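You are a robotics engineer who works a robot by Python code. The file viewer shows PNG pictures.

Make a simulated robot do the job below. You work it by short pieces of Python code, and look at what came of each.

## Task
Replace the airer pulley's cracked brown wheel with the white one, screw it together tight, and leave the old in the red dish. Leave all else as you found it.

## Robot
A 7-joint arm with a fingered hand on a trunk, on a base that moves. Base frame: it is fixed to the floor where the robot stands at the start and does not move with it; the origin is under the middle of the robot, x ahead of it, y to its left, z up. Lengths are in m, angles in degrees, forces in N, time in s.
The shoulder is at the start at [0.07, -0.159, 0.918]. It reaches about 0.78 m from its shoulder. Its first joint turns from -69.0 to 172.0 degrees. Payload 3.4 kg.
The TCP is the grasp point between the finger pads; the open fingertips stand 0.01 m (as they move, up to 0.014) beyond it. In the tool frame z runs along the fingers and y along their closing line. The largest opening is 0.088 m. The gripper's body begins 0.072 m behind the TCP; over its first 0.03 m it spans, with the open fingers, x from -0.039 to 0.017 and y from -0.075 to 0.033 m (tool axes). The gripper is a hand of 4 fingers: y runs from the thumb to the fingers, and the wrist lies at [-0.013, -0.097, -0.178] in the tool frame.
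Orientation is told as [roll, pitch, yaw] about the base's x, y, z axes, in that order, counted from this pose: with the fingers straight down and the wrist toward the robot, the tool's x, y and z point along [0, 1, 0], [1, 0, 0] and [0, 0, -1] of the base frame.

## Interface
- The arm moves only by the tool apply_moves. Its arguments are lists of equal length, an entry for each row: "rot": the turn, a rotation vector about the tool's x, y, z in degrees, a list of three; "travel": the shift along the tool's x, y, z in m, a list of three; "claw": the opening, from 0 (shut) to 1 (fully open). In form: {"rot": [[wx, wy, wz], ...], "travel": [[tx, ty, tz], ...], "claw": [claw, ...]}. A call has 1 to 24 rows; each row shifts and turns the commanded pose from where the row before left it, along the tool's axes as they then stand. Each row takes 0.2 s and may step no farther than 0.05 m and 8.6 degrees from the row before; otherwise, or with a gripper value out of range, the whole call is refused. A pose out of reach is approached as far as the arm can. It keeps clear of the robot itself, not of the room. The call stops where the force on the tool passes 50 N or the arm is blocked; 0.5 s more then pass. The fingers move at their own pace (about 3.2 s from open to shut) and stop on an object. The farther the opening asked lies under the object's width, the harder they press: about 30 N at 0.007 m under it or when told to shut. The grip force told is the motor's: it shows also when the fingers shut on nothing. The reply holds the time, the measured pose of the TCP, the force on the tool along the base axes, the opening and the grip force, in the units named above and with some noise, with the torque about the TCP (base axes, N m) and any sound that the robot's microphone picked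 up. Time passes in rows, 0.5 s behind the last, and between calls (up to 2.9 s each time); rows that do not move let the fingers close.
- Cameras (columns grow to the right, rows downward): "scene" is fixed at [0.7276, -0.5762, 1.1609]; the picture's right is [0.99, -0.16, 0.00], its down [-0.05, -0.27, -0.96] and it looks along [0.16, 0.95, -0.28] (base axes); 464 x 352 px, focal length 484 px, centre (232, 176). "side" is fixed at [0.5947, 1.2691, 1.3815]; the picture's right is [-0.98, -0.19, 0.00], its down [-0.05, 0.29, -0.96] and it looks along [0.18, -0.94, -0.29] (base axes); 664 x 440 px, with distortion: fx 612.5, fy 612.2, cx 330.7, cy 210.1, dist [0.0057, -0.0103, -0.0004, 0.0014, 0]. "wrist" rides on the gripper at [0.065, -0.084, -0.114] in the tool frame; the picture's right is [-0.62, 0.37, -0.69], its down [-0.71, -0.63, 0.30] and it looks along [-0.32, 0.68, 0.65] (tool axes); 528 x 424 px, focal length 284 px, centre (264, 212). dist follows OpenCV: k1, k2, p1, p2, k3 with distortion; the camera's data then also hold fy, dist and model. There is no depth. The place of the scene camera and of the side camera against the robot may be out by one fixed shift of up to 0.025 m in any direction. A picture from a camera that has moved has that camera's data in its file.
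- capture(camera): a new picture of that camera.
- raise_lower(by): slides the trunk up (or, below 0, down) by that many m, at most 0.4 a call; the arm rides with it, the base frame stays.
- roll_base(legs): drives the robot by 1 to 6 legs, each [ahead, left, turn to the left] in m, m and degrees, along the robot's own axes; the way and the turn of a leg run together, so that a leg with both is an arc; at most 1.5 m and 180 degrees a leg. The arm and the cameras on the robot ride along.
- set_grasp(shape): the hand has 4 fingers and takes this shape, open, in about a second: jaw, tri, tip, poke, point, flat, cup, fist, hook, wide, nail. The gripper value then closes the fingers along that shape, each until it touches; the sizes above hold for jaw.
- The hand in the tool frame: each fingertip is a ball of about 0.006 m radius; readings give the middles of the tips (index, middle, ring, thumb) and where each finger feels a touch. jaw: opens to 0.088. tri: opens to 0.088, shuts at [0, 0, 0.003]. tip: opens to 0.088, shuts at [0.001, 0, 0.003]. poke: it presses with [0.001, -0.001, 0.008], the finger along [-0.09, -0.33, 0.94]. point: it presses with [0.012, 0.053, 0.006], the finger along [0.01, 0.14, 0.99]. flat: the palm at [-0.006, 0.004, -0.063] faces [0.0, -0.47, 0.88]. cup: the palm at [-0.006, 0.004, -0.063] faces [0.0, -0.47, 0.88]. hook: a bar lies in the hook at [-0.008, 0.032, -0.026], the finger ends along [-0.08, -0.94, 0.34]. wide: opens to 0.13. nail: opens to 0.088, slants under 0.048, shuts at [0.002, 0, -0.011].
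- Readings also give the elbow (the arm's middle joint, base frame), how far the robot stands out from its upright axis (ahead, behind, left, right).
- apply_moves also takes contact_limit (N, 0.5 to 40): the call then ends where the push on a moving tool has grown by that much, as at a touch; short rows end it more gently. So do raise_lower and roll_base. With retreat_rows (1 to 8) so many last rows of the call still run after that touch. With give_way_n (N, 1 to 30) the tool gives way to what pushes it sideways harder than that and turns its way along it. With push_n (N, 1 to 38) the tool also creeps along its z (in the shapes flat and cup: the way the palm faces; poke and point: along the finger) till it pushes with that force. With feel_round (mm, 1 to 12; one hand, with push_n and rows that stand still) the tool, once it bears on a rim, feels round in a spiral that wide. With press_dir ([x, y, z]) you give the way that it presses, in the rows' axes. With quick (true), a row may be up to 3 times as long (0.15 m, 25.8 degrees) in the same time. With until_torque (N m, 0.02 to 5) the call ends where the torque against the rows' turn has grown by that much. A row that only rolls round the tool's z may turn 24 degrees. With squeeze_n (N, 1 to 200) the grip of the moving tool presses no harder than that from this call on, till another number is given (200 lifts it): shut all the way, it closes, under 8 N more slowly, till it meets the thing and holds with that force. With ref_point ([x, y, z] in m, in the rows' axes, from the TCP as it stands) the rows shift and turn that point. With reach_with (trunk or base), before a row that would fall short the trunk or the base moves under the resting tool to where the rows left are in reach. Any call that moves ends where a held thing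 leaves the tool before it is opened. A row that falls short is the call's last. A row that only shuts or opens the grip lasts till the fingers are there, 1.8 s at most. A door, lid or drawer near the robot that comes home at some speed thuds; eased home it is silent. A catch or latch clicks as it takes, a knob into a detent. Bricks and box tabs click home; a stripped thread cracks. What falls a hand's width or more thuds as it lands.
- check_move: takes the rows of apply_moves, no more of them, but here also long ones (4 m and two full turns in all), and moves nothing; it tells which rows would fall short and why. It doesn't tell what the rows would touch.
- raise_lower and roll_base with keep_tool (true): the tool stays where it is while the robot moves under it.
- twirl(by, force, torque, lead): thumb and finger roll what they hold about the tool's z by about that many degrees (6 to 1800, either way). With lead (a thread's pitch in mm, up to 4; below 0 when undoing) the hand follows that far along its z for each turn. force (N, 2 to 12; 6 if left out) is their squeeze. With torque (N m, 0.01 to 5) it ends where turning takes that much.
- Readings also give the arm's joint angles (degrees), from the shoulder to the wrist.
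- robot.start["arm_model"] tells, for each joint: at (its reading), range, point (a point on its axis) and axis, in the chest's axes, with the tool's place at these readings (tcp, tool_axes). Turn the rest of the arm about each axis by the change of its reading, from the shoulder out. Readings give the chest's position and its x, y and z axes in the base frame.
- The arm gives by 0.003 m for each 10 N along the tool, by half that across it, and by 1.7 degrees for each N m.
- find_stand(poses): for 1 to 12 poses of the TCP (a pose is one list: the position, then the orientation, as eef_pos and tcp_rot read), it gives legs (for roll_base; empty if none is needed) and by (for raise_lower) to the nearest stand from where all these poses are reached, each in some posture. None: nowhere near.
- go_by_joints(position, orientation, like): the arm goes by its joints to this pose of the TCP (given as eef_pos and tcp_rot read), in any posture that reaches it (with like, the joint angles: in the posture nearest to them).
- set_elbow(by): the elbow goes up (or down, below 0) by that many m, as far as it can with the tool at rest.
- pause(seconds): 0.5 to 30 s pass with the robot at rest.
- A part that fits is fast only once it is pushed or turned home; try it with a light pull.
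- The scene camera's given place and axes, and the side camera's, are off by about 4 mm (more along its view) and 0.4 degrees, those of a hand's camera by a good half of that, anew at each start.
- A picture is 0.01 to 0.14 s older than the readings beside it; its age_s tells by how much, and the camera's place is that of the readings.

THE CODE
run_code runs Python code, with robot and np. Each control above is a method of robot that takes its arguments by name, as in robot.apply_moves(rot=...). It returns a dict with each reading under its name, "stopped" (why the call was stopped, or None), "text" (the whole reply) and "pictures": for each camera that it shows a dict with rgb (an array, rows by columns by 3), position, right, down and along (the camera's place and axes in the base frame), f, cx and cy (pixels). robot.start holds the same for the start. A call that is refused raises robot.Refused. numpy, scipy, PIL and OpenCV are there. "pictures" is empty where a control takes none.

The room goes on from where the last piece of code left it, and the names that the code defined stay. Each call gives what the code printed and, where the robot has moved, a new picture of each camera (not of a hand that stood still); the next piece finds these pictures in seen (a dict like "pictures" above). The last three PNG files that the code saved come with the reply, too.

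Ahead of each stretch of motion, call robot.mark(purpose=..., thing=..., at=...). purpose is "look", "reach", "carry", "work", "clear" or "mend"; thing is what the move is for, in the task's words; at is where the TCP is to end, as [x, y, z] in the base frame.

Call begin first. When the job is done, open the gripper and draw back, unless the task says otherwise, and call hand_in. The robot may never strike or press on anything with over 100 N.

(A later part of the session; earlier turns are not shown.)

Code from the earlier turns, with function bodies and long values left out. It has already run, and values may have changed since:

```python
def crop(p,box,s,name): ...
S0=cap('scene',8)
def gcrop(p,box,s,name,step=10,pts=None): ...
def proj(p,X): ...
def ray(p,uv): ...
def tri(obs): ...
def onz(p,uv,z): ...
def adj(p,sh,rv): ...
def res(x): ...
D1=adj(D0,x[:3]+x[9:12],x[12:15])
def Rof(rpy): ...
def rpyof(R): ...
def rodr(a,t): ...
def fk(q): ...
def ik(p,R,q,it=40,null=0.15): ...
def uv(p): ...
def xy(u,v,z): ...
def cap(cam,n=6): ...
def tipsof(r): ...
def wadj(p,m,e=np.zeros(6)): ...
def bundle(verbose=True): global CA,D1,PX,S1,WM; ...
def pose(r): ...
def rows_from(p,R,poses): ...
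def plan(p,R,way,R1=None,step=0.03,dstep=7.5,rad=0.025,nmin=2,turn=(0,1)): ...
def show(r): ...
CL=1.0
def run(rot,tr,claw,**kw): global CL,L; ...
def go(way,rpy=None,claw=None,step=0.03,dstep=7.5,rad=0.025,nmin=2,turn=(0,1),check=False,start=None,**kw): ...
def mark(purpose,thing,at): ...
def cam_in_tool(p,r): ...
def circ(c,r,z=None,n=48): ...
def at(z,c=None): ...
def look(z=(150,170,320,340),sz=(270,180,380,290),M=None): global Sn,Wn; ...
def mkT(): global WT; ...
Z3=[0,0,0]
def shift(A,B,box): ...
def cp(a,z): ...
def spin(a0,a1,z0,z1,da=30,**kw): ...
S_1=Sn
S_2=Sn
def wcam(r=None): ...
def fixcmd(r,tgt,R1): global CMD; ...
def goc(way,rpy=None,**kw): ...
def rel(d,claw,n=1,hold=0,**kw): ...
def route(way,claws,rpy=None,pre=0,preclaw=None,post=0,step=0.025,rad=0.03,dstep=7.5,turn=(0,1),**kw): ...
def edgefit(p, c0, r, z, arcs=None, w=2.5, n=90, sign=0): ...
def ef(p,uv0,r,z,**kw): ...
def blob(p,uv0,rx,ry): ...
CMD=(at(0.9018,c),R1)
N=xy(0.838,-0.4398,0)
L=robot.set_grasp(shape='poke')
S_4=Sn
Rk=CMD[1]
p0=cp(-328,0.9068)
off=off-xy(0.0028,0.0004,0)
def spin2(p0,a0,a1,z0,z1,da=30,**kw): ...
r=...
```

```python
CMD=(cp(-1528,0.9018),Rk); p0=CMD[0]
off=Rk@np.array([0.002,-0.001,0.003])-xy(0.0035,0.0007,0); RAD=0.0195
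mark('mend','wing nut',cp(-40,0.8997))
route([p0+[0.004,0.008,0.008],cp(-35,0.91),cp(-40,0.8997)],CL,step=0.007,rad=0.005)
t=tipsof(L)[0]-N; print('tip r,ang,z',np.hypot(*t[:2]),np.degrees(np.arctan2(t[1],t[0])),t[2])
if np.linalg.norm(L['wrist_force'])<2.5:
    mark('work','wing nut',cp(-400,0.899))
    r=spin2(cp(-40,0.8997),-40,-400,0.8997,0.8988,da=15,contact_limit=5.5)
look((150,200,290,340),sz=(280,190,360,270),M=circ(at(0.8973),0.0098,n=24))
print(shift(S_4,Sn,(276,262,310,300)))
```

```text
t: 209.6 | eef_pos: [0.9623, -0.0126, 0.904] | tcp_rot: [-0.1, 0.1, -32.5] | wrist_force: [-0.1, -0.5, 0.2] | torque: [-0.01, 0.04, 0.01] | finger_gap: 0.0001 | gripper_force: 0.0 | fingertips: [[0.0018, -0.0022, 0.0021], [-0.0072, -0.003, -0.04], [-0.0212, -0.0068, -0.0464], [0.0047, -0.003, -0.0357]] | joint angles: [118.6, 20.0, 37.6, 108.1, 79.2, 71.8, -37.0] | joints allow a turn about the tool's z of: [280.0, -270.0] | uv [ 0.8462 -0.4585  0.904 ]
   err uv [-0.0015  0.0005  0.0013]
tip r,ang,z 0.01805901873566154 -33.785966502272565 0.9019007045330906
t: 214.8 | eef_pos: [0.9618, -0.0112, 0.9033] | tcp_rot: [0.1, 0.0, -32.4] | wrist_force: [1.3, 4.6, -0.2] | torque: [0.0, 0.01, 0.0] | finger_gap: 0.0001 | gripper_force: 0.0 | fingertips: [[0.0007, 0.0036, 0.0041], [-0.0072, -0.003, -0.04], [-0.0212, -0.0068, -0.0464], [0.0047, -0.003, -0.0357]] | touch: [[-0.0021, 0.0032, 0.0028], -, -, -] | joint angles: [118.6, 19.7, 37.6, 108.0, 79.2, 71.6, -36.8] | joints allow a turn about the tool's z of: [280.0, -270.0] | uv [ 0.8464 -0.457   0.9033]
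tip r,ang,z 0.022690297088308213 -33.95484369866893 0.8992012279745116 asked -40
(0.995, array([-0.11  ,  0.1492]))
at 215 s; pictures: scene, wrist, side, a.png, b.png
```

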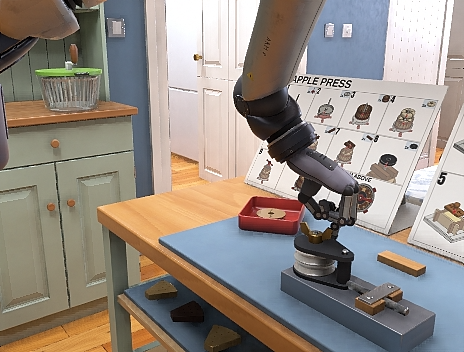

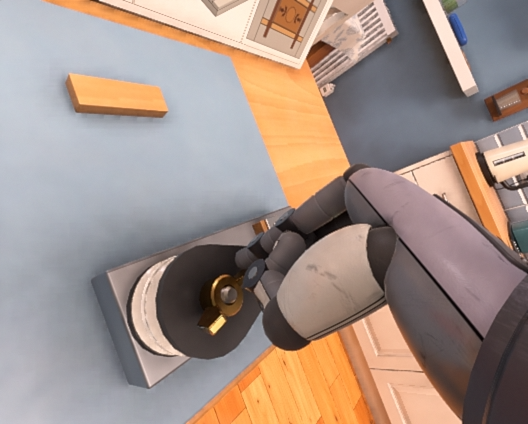

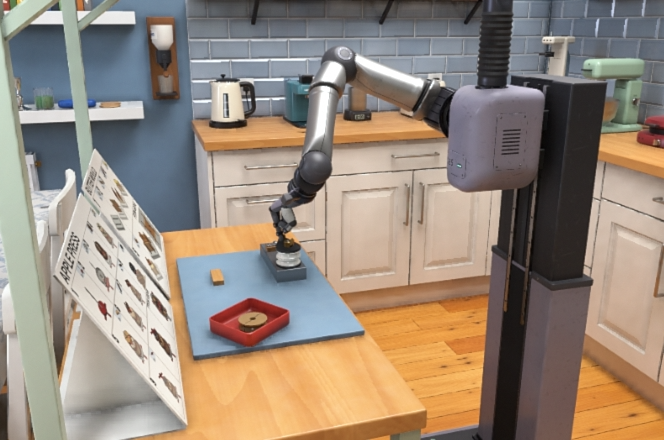

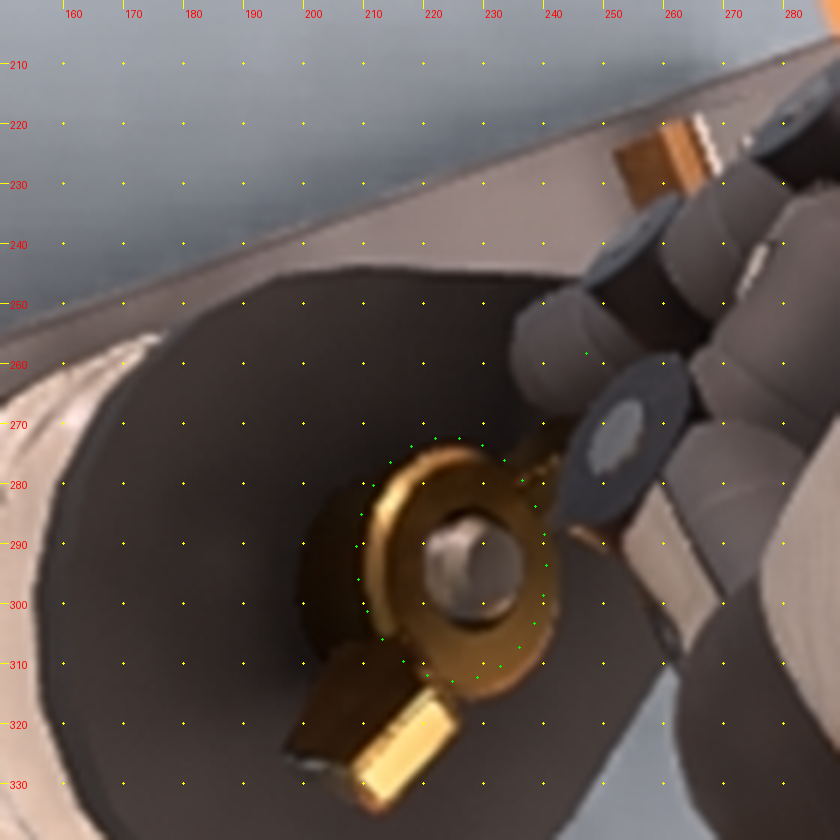

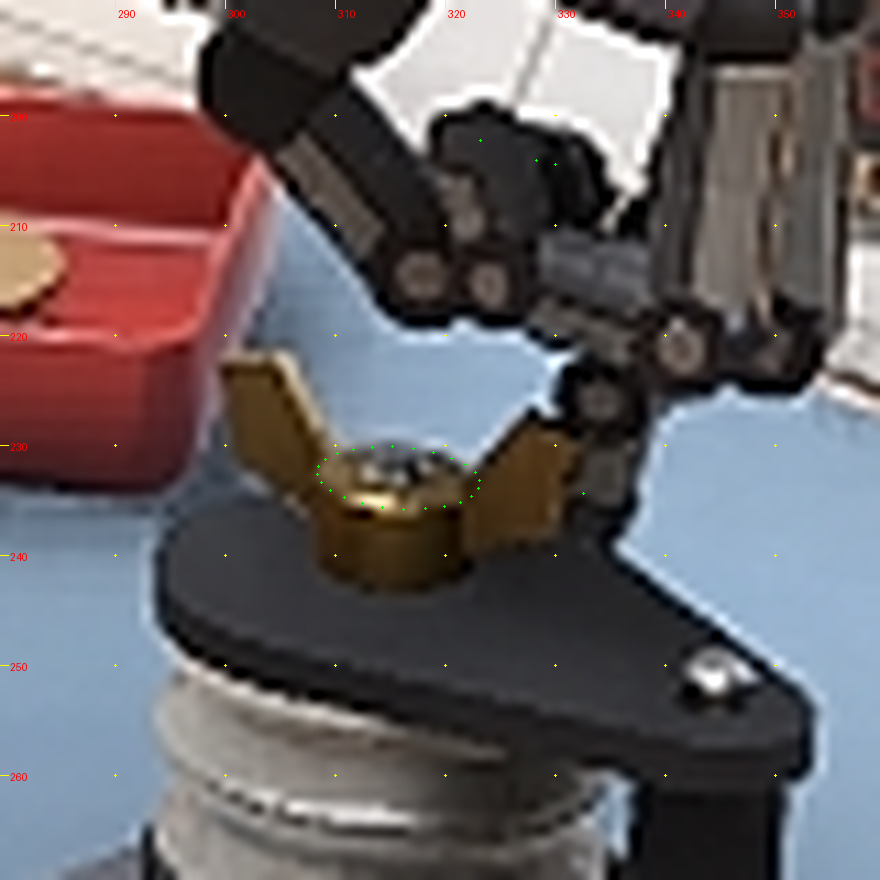

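```python
print('wing',np.degrees(np.arctan2(*(onz(Wn,(216.8,324),0.909)-onz(Wn,(226.3,294.5),0.8973))[1::-1])))
CMD=(cp(-400,0.8988),Rk)
N=xy(0.8377,-0.4399,0); NC=N+xy(0.0016,-0.0002,0)
mark('reach','wing nut',at(0.902))
route([cp(-22,0.904),cp(-20,0.92),at(0.933,NC)],CL,rpy=[0,0,0],step=0.012,rad=0.008,turn=(0.4,1),dstep=8.4)
L=robot.set_grasp(shape='tip'); show(L)
r=route([at(0.9012,NC)],0.27,step=0.0035,post=1,contact_limit=3,squeeze_n=200)
look((190,200,300,310),sz=(280,190,360,270),M=circ(at(0.8973),0.0098,n=24))
```

```text
wing 136.97309027711762
t: 217.0 | eef_pos: [0.945, -0.0014, 0.9328] | tcp_rot: [-0.1, -0.1, -0.2] | wrist_force: [0.2, 0.4, 0.7] | torque: [-0.02, 0.0, 0.01] | finger_gap: 0.0001 | gripper_force: 0.0 | fingertips: [[0.0019, 0.0007, 0.0012], [-0.0072, -0.003, -0.04], [-0.0212, -0.0068, -0.0464], [0.0047, -0.003, -0.0357]] | joint angles: [127.3, 26.9, 35.3, 121.1, 63.4, 60.2, -55.0] | joints allow a turn about the tool's z of: [310.0, -250.0] | uv [ 0.836  -0.4405  0.9328]
   err uv [-0.0033 -0.0004 -0.0002]
t: 217.9 | eef_pos: [0.9449, -0.0014, 0.933] | tcp_rot: [-0.1, 0.0, -0.3] | wrist_force: [0.5, 0.0, -0.2] | torque: [-0.01, -0.01, 0.01] | finger_gap: 0.0762 | gripper_force: 0.1 | fingertips: [[0.0008, 0.0486, 0.002], [-0.0072, -0.003, -0.04], [-0.0212, -0.0068, -0.0464], [0.0003, -0.0473, 0.002]] | joint angles: [127.3, 27.0, 35.4, 121.2, 63.5, 60.2, -54.9] | uv [ 0.836  -0.4405  0.933 ]
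t: 221.9 | eef_pos: [0.9468, -0.0006, 0.9014] | tcp_rot: [-0.1, 0.0, -0.3] | wrist_force: [-0.3, 0.1, 0.2] | torque: [0.03, 0.01, 0.05] | finger_gap: 0.022 | gripper_force: 0.1 | fingertips: [[0.0003, 0.018, 0.0031], [-0.007, -0.003, -0.0393], [-0.0208, -0.006, -0.0459], [0.0004, -0.0184, 0.0025]] | joint angles: [122.1, 25.1, 34.1, 119.1, 58.6, 59.4, -50.7] | joints allow a turn about the tool's z of: [310.0, -240.0] | uv [ 0.838  -0.4406  0.9014]
   err uv [-0.0013 -0.0005  0.0002]
at 222 s; pictures: scene, wrist, side, a.png, b.png
```

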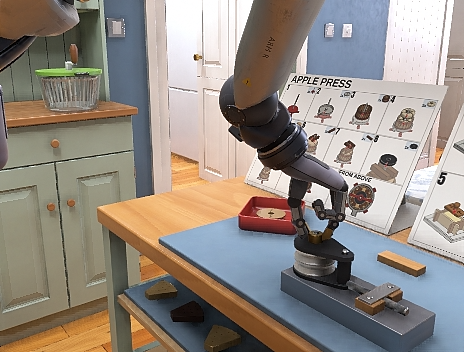

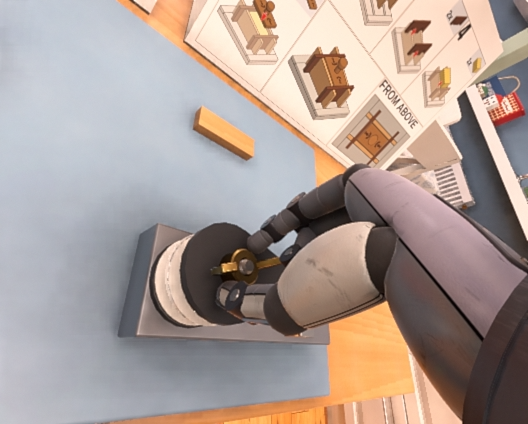

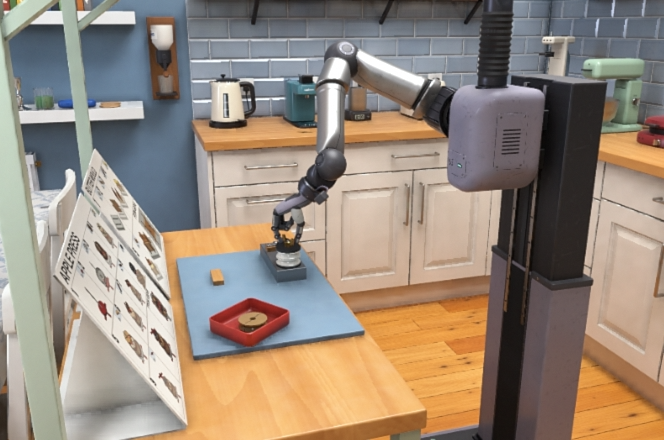

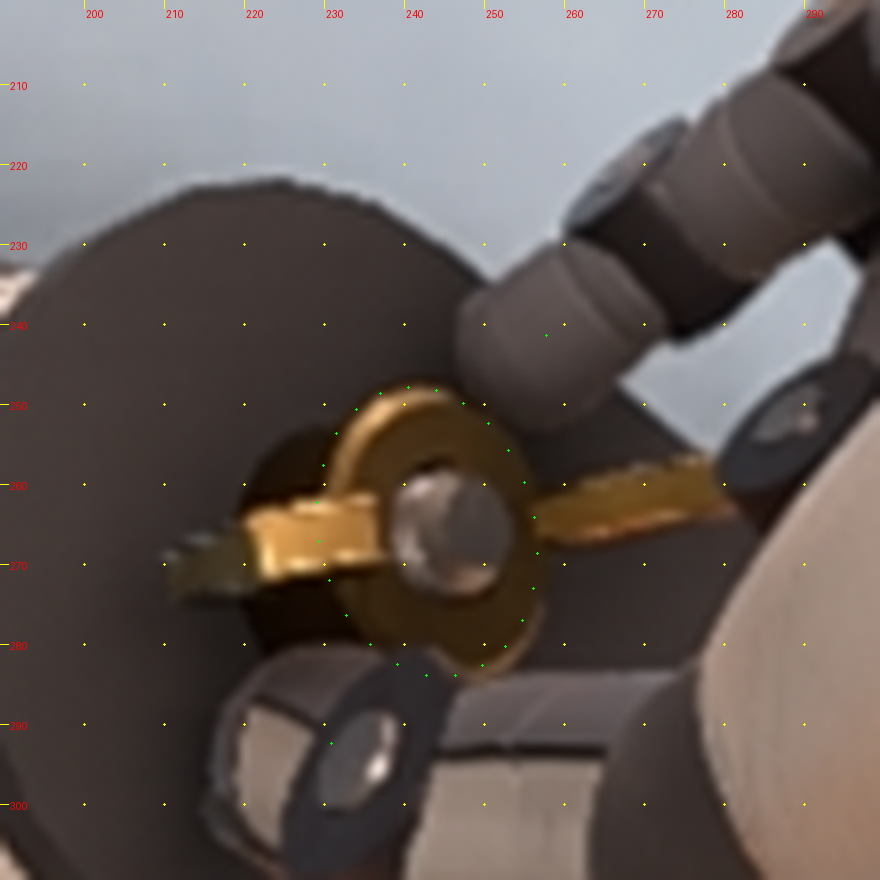

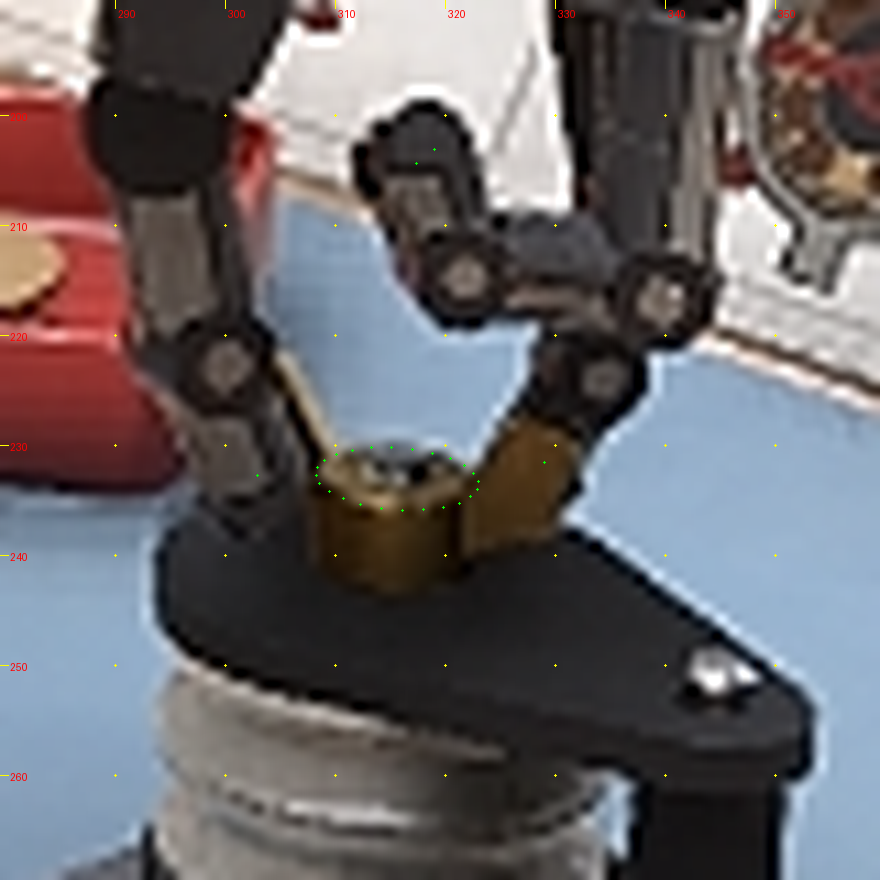

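```python
mark('work','wing nut',at(0.9014))
angs=[5,7,6]+[3]*13
r=run([[0,0,a] for a in angs],[Z3]*len(angs),0.22,until_torque=0.35)
look((190,200,300,310),sz=(280,190,360,270),M=circ(at(0.8973),0.0098,n=24))
print(shift(S_4,Sn,(276,262,310,300)),shift(S_4,Sn,(385,300,445,350)))
```

```text
t: 226.9 | eef_pos: [0.9472, -0.001, 0.9016] | tcp_rot: [-0.2, 0.1, -47.2] | wrist_force: [0.9, -1.0, -0.2] | torque: [0.04, -0.02, 0.39] | finger_gap: 0.022 | gripper_force: 0.1 | fingertips: [[0.0, 0.0155, 0.0022], [-0.0081, -0.0033, -0.0388], [-0.0208, -0.006, -0.0459], [-0.0008, -0.0182, 0.0019]] | touch: [[-0.0025, 0.0148, 0.0031], -, -, [0.0026, -0.0158, 0.0017]] | joint angles: [114.1, 16.4, 42.6, 102.0, 88.0, 79.9, -28.3] | joints allow a turn about the tool's z of: [260.0, -290.0] | stopped in row 15: the torque grew by the amount asked; the commanded pose is now the measured one | uv [ 0.8382 -0.4412  0.9016]
(0.995, array([-0.1751,  0.1547])) (0.994, array([-0.0212,  0.1623]))
at 227 s; pictures: scene, wrist, side, a.png, b.png
```

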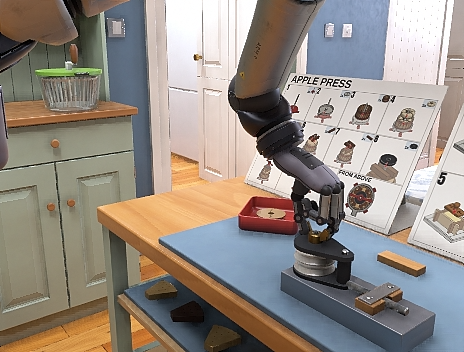

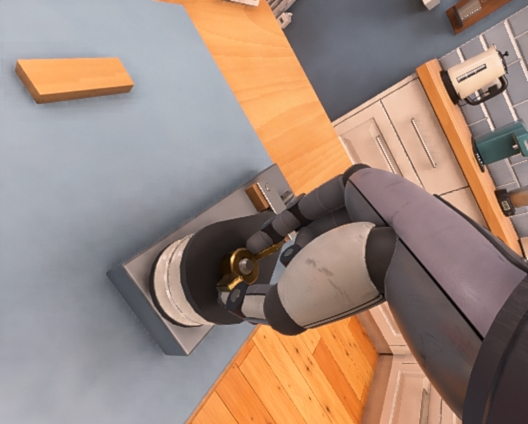

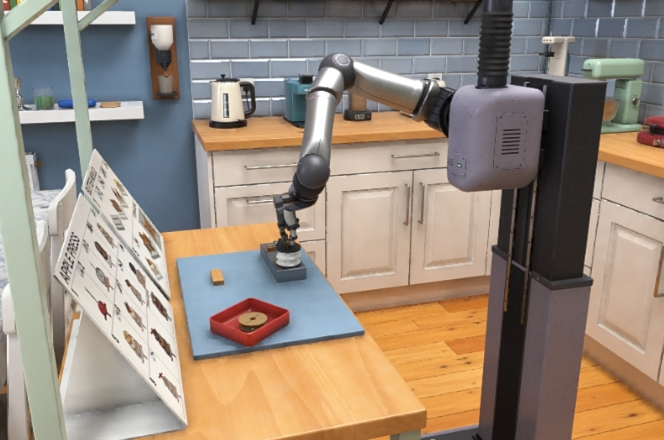

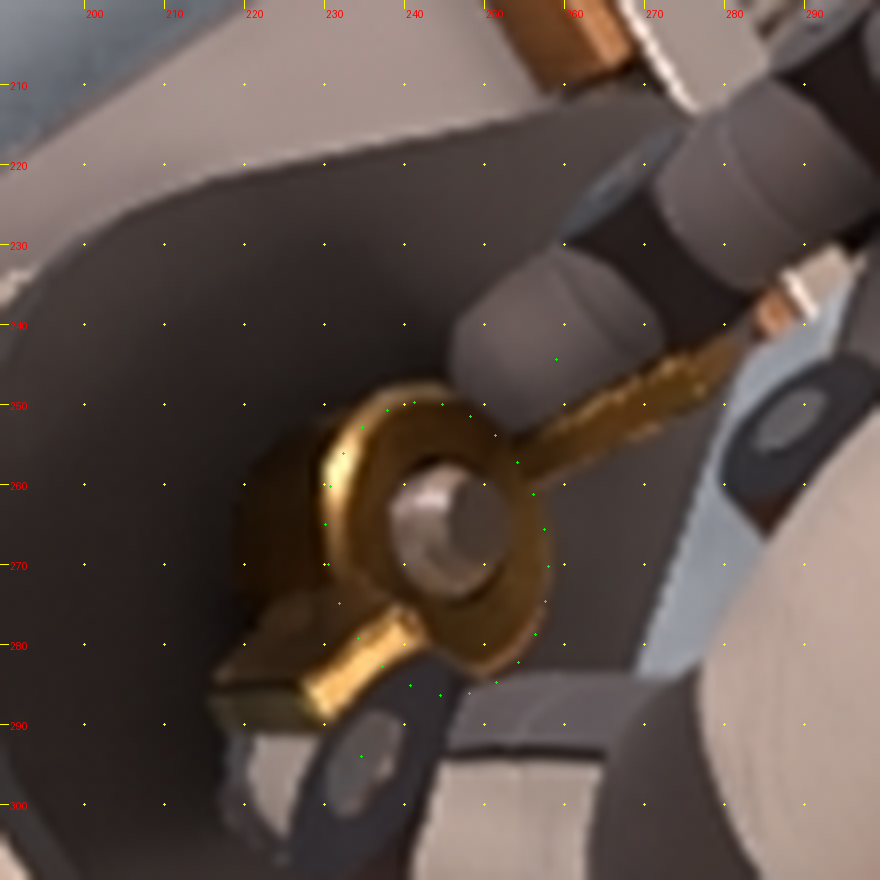

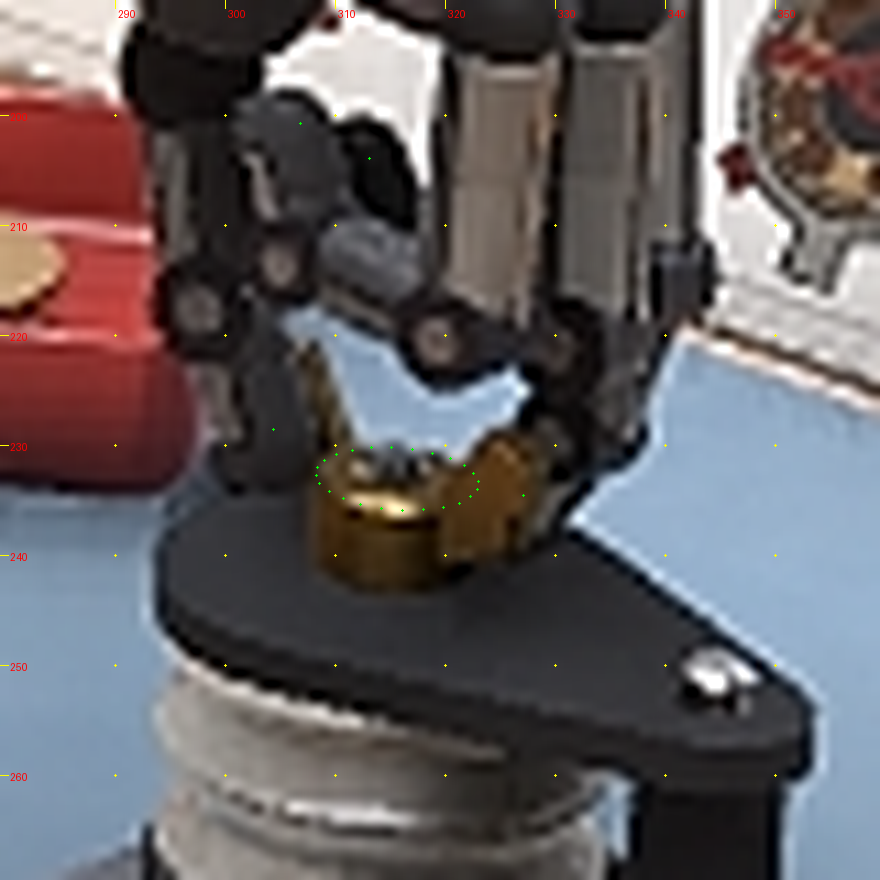

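```python
print('wing',np.degrees(np.arctan2(*(onz(Wn,(235,282.3),0.909)-onz(Wn,(244,265.5),0.8973))[1::-1]))-180)
mark('work','wing nut',at(0.9014))
r=run([[0,0,1.5]]*6,[Z3]*6,0.22,until_torque=0.1)
look((190,200,300,310),sz=(280,190,360,270),M=circ(at(0.8973),0.0098,n=24))
print(shift(S_4,Sn,(276,262,310,300)),shift(S_4,Sn,(385,300,445,350)))
```

```text
wing -66.39937315971477
t: 228.7 | eef_pos: [0.9474, -0.0003, 0.9012] | tcp_rot: [-0.2, 0.0, -56.3] | wrist_force: [2.9, -0.3, 0.4] | torque: [0.02, -0.03, 0.29] | finger_gap: 0.0189 | gripper_force: 0.7 | fingertips: [[0.0022, 0.0143, 0.0033], [-0.0064, -0.0023, -0.0416], [-0.0212, -0.0059, -0.0493], [-0.0057, -0.0157, 0.0024]] | touch: [[-0.0011, 0.0151, 0.0039], -, -, [-0.0013, -0.0184, -0.0039]] | joint angles: [112.6, 15.2, 43.6, 97.4, 93.3, 83.1, -24.2] | joints allow a turn about the tool's z of: [250.0, -300.0] | uv [ 0.8387 -0.4407  0.9012]
(0.995, array([-0.1432,  0.1649])) (0.994, array([-0.0842,  0.1827]))
at 229 s; pictures: scene, wrist, side, a.png, b.png
```

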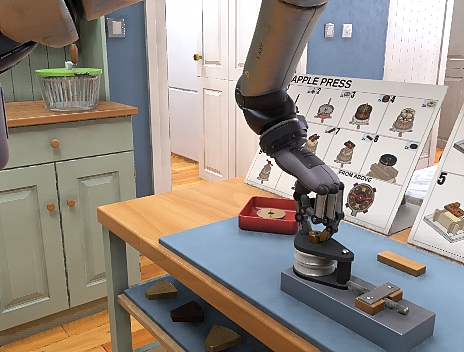

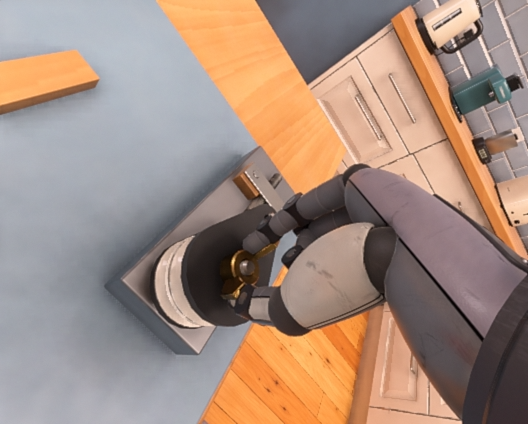

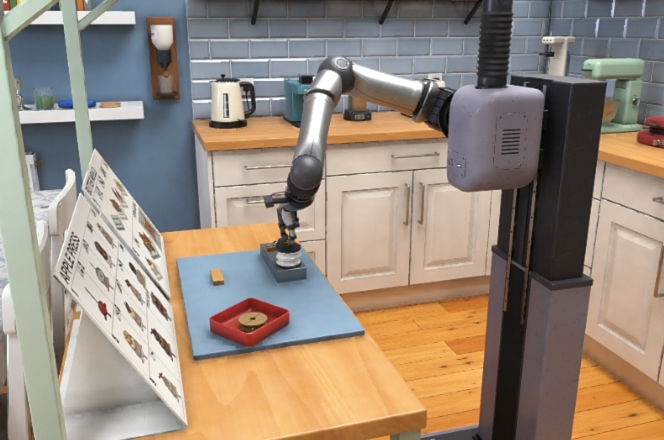

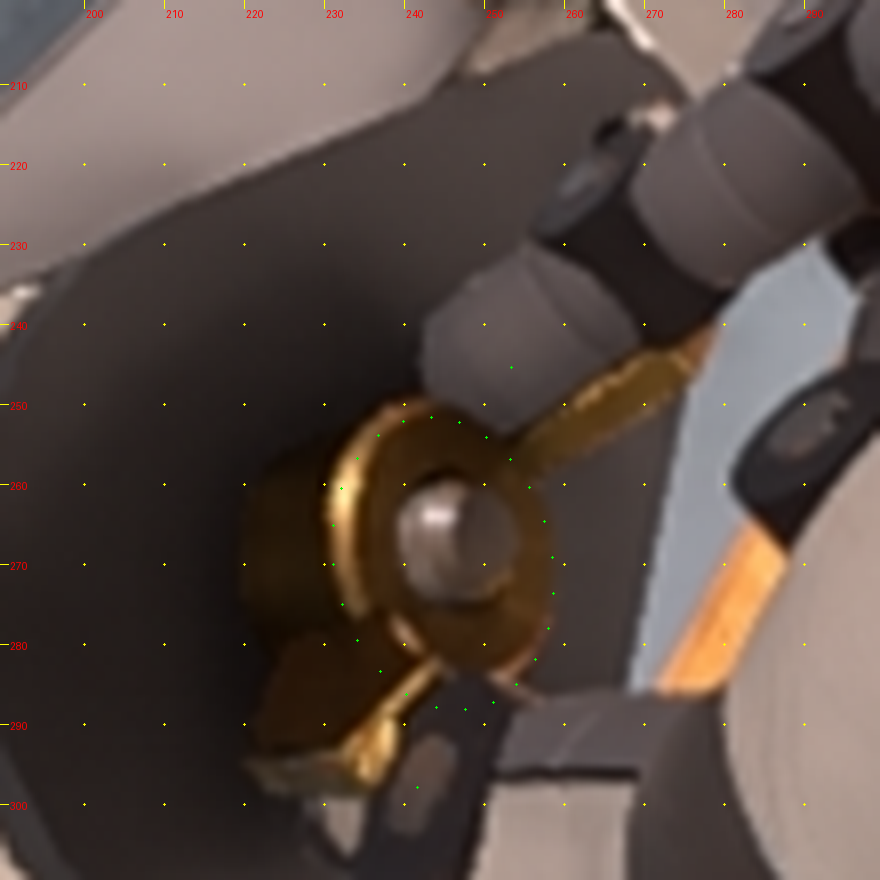

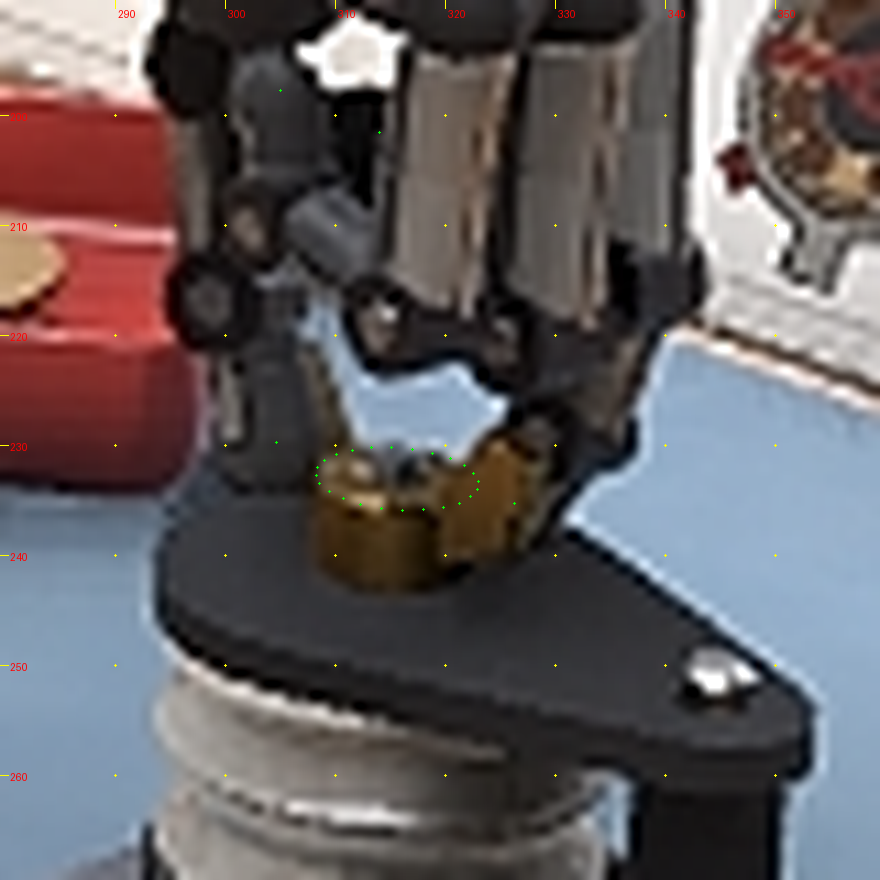

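```python
END=xy(0.77,-0.40,1.0)
mark('clear','wing nut',END)
run([[0,0,-4],[0,0,-7],[0,0,-7]],[Z3,Z3,[0,0,-0.001]],[0.22,0.22,0.4])
CMD=pose(L)
route([at(0.96),END],1.0,rpy=[0,0,-10],step=0.02,rad=0.03,turn=(0.1,1),post=2)
look((120,150,300,330),sz=(275,205,375,300))
Dn=dict(D1); Dn['rgb']=cap('side',4)['rgb']; gcrop(Dn,(170,215,375,370),5,'c.png')
for n,b in dict(dish=(235,218,295,236),strip=(372,243,432,282),mat=(150,228,175,250),block=(276,266,300,300),clamp=(352,276,415,320)).items(): print(n,shift(S0,Sn,b))
```

```text
t: 230.0 | eef_pos: [0.9458, -0.0006, 0.9025] | tcp_rot: [-0.1, 0.0, -38.5] | wrist_force: [-0.3, 0.4, 0.7] | torque: [0.01, -0.01, 0.0] | finger_gap: 0.0335 | gripper_force: 0.1 | fingertips: [[0.0007, 0.0234, 0.0039], [-0.0077, -0.0024, -0.0401], [-0.0212, -0.0064, -0.0474], [0.0002, -0.0235, 0.0031]] | joint angles: [115.9, 17.5, 41.4, 105.8, 83.2, 76.8, -32.1] | joints allow a turn about the tool's z of: [270.0, -280.0] | uv [ 0.8371 -0.4402  0.9025]
t: 232.5 | eef_pos: [0.8689, 0.0043, 0.9995] | tcp_rot: [0.1, -0.1, -10.2] | wrist_force: [0.1, 0.4, -0.3] | mean force: [-0.08, 0.41, -0.17] | torque: [-0.01, 0.0, 0.0] | finger_gap: 0.082 | gripper_force: 0.2 | fingertips: [[0.0004, 0.0491, 0.0017], [-0.0084, -0.003, -0.0388], [-0.0212, -0.0064, -0.0474], [-0.0001, -0.0497, 0.0011]] | joint angles: [134.9, 24.7, 48.5, 131.0, 81.2, 75.8, -45.3] | joints allow a turn about the tool's z of: [290.0, -80.0] | uv [ 0.7713 -0.4001  0.9995]
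   err uv [ 0.0013 -0.0001 -0.0005]
dish (0.982, array([-0.8797,  0.167 ]))
strip (0.99, array([-0.9486,  0.0885]))
mat (0.983, array([-0.9506, -0.0221]))
block (0.972, array([-2.4898,  0.9741]))
clamp (0.951, array([-1.8141,  0.3176]))
at 234 s; pictures: scene, wrist, side, a.png, b.png, c.png
```

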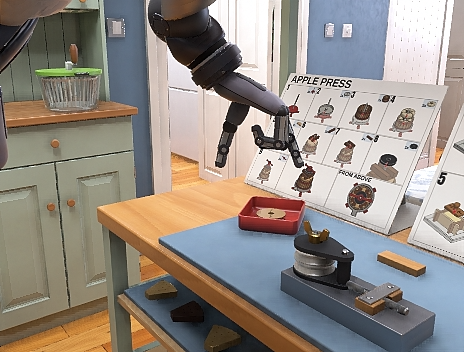

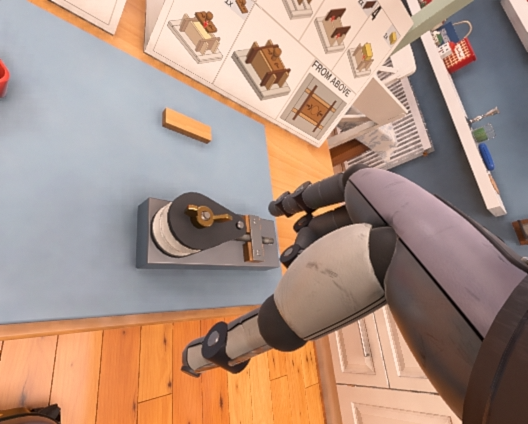

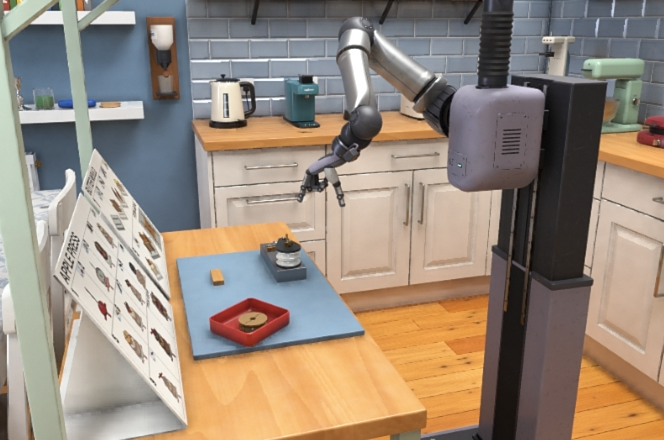

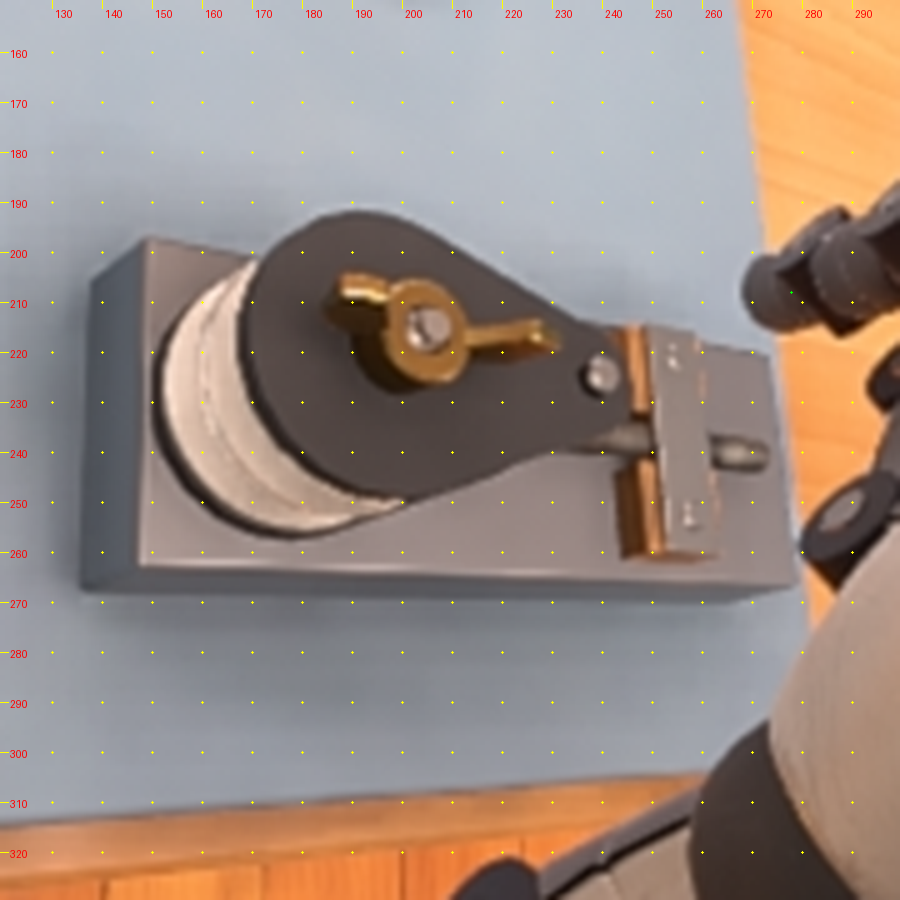

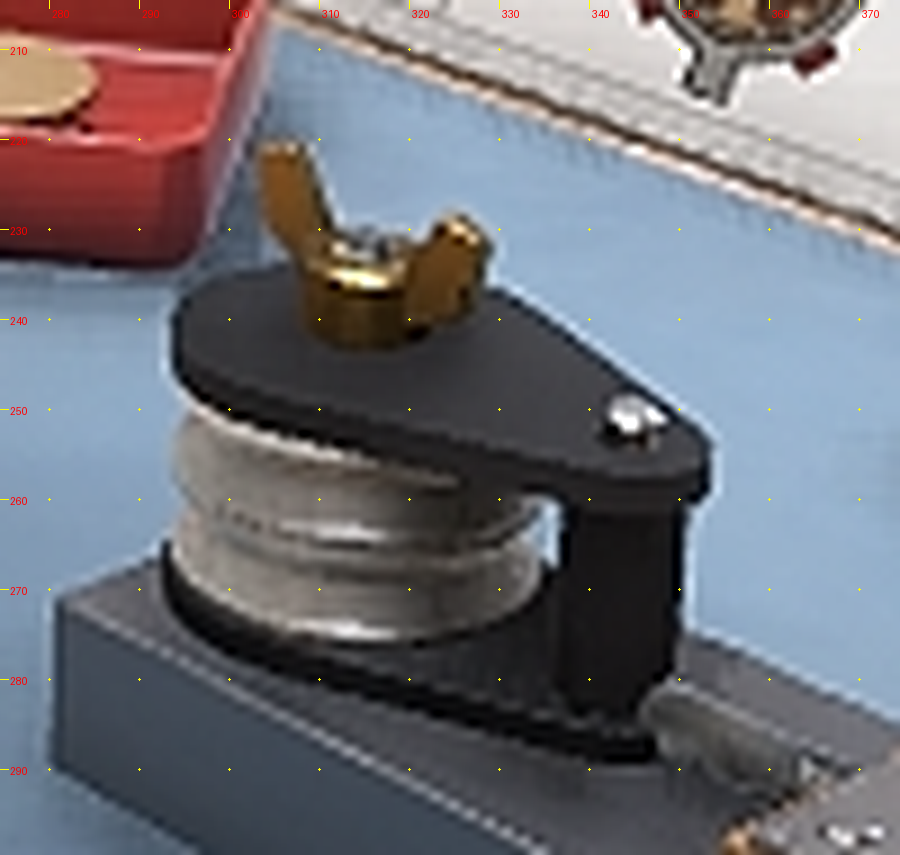

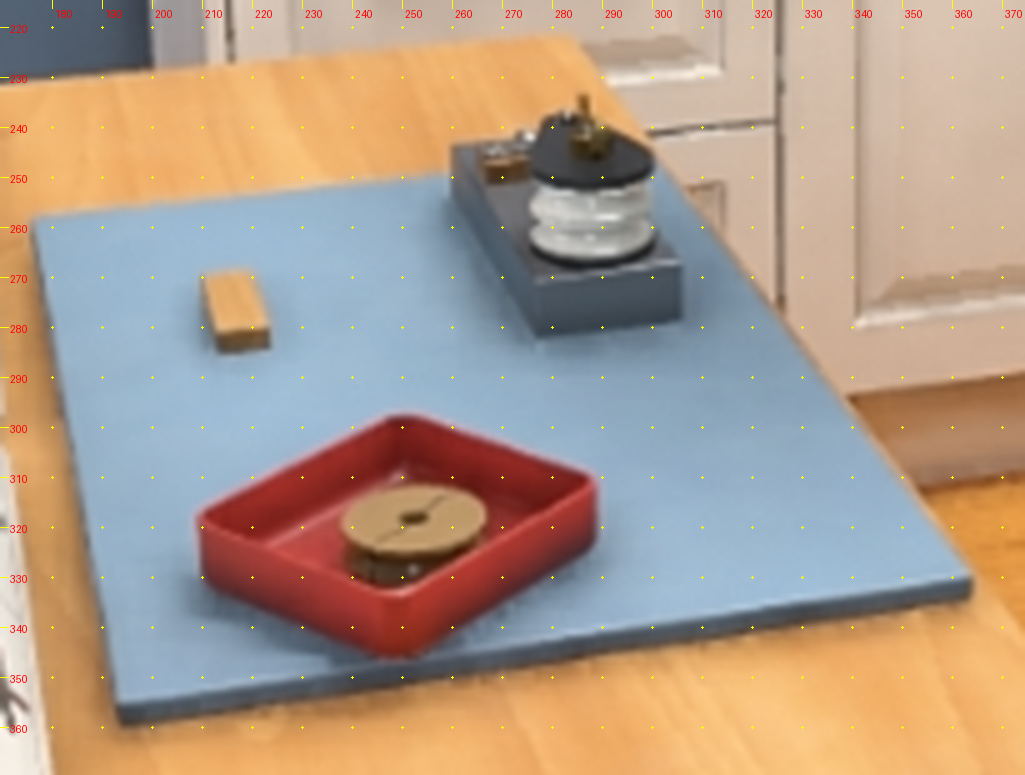

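Request:
hand_in()

```text
Handed in.
```

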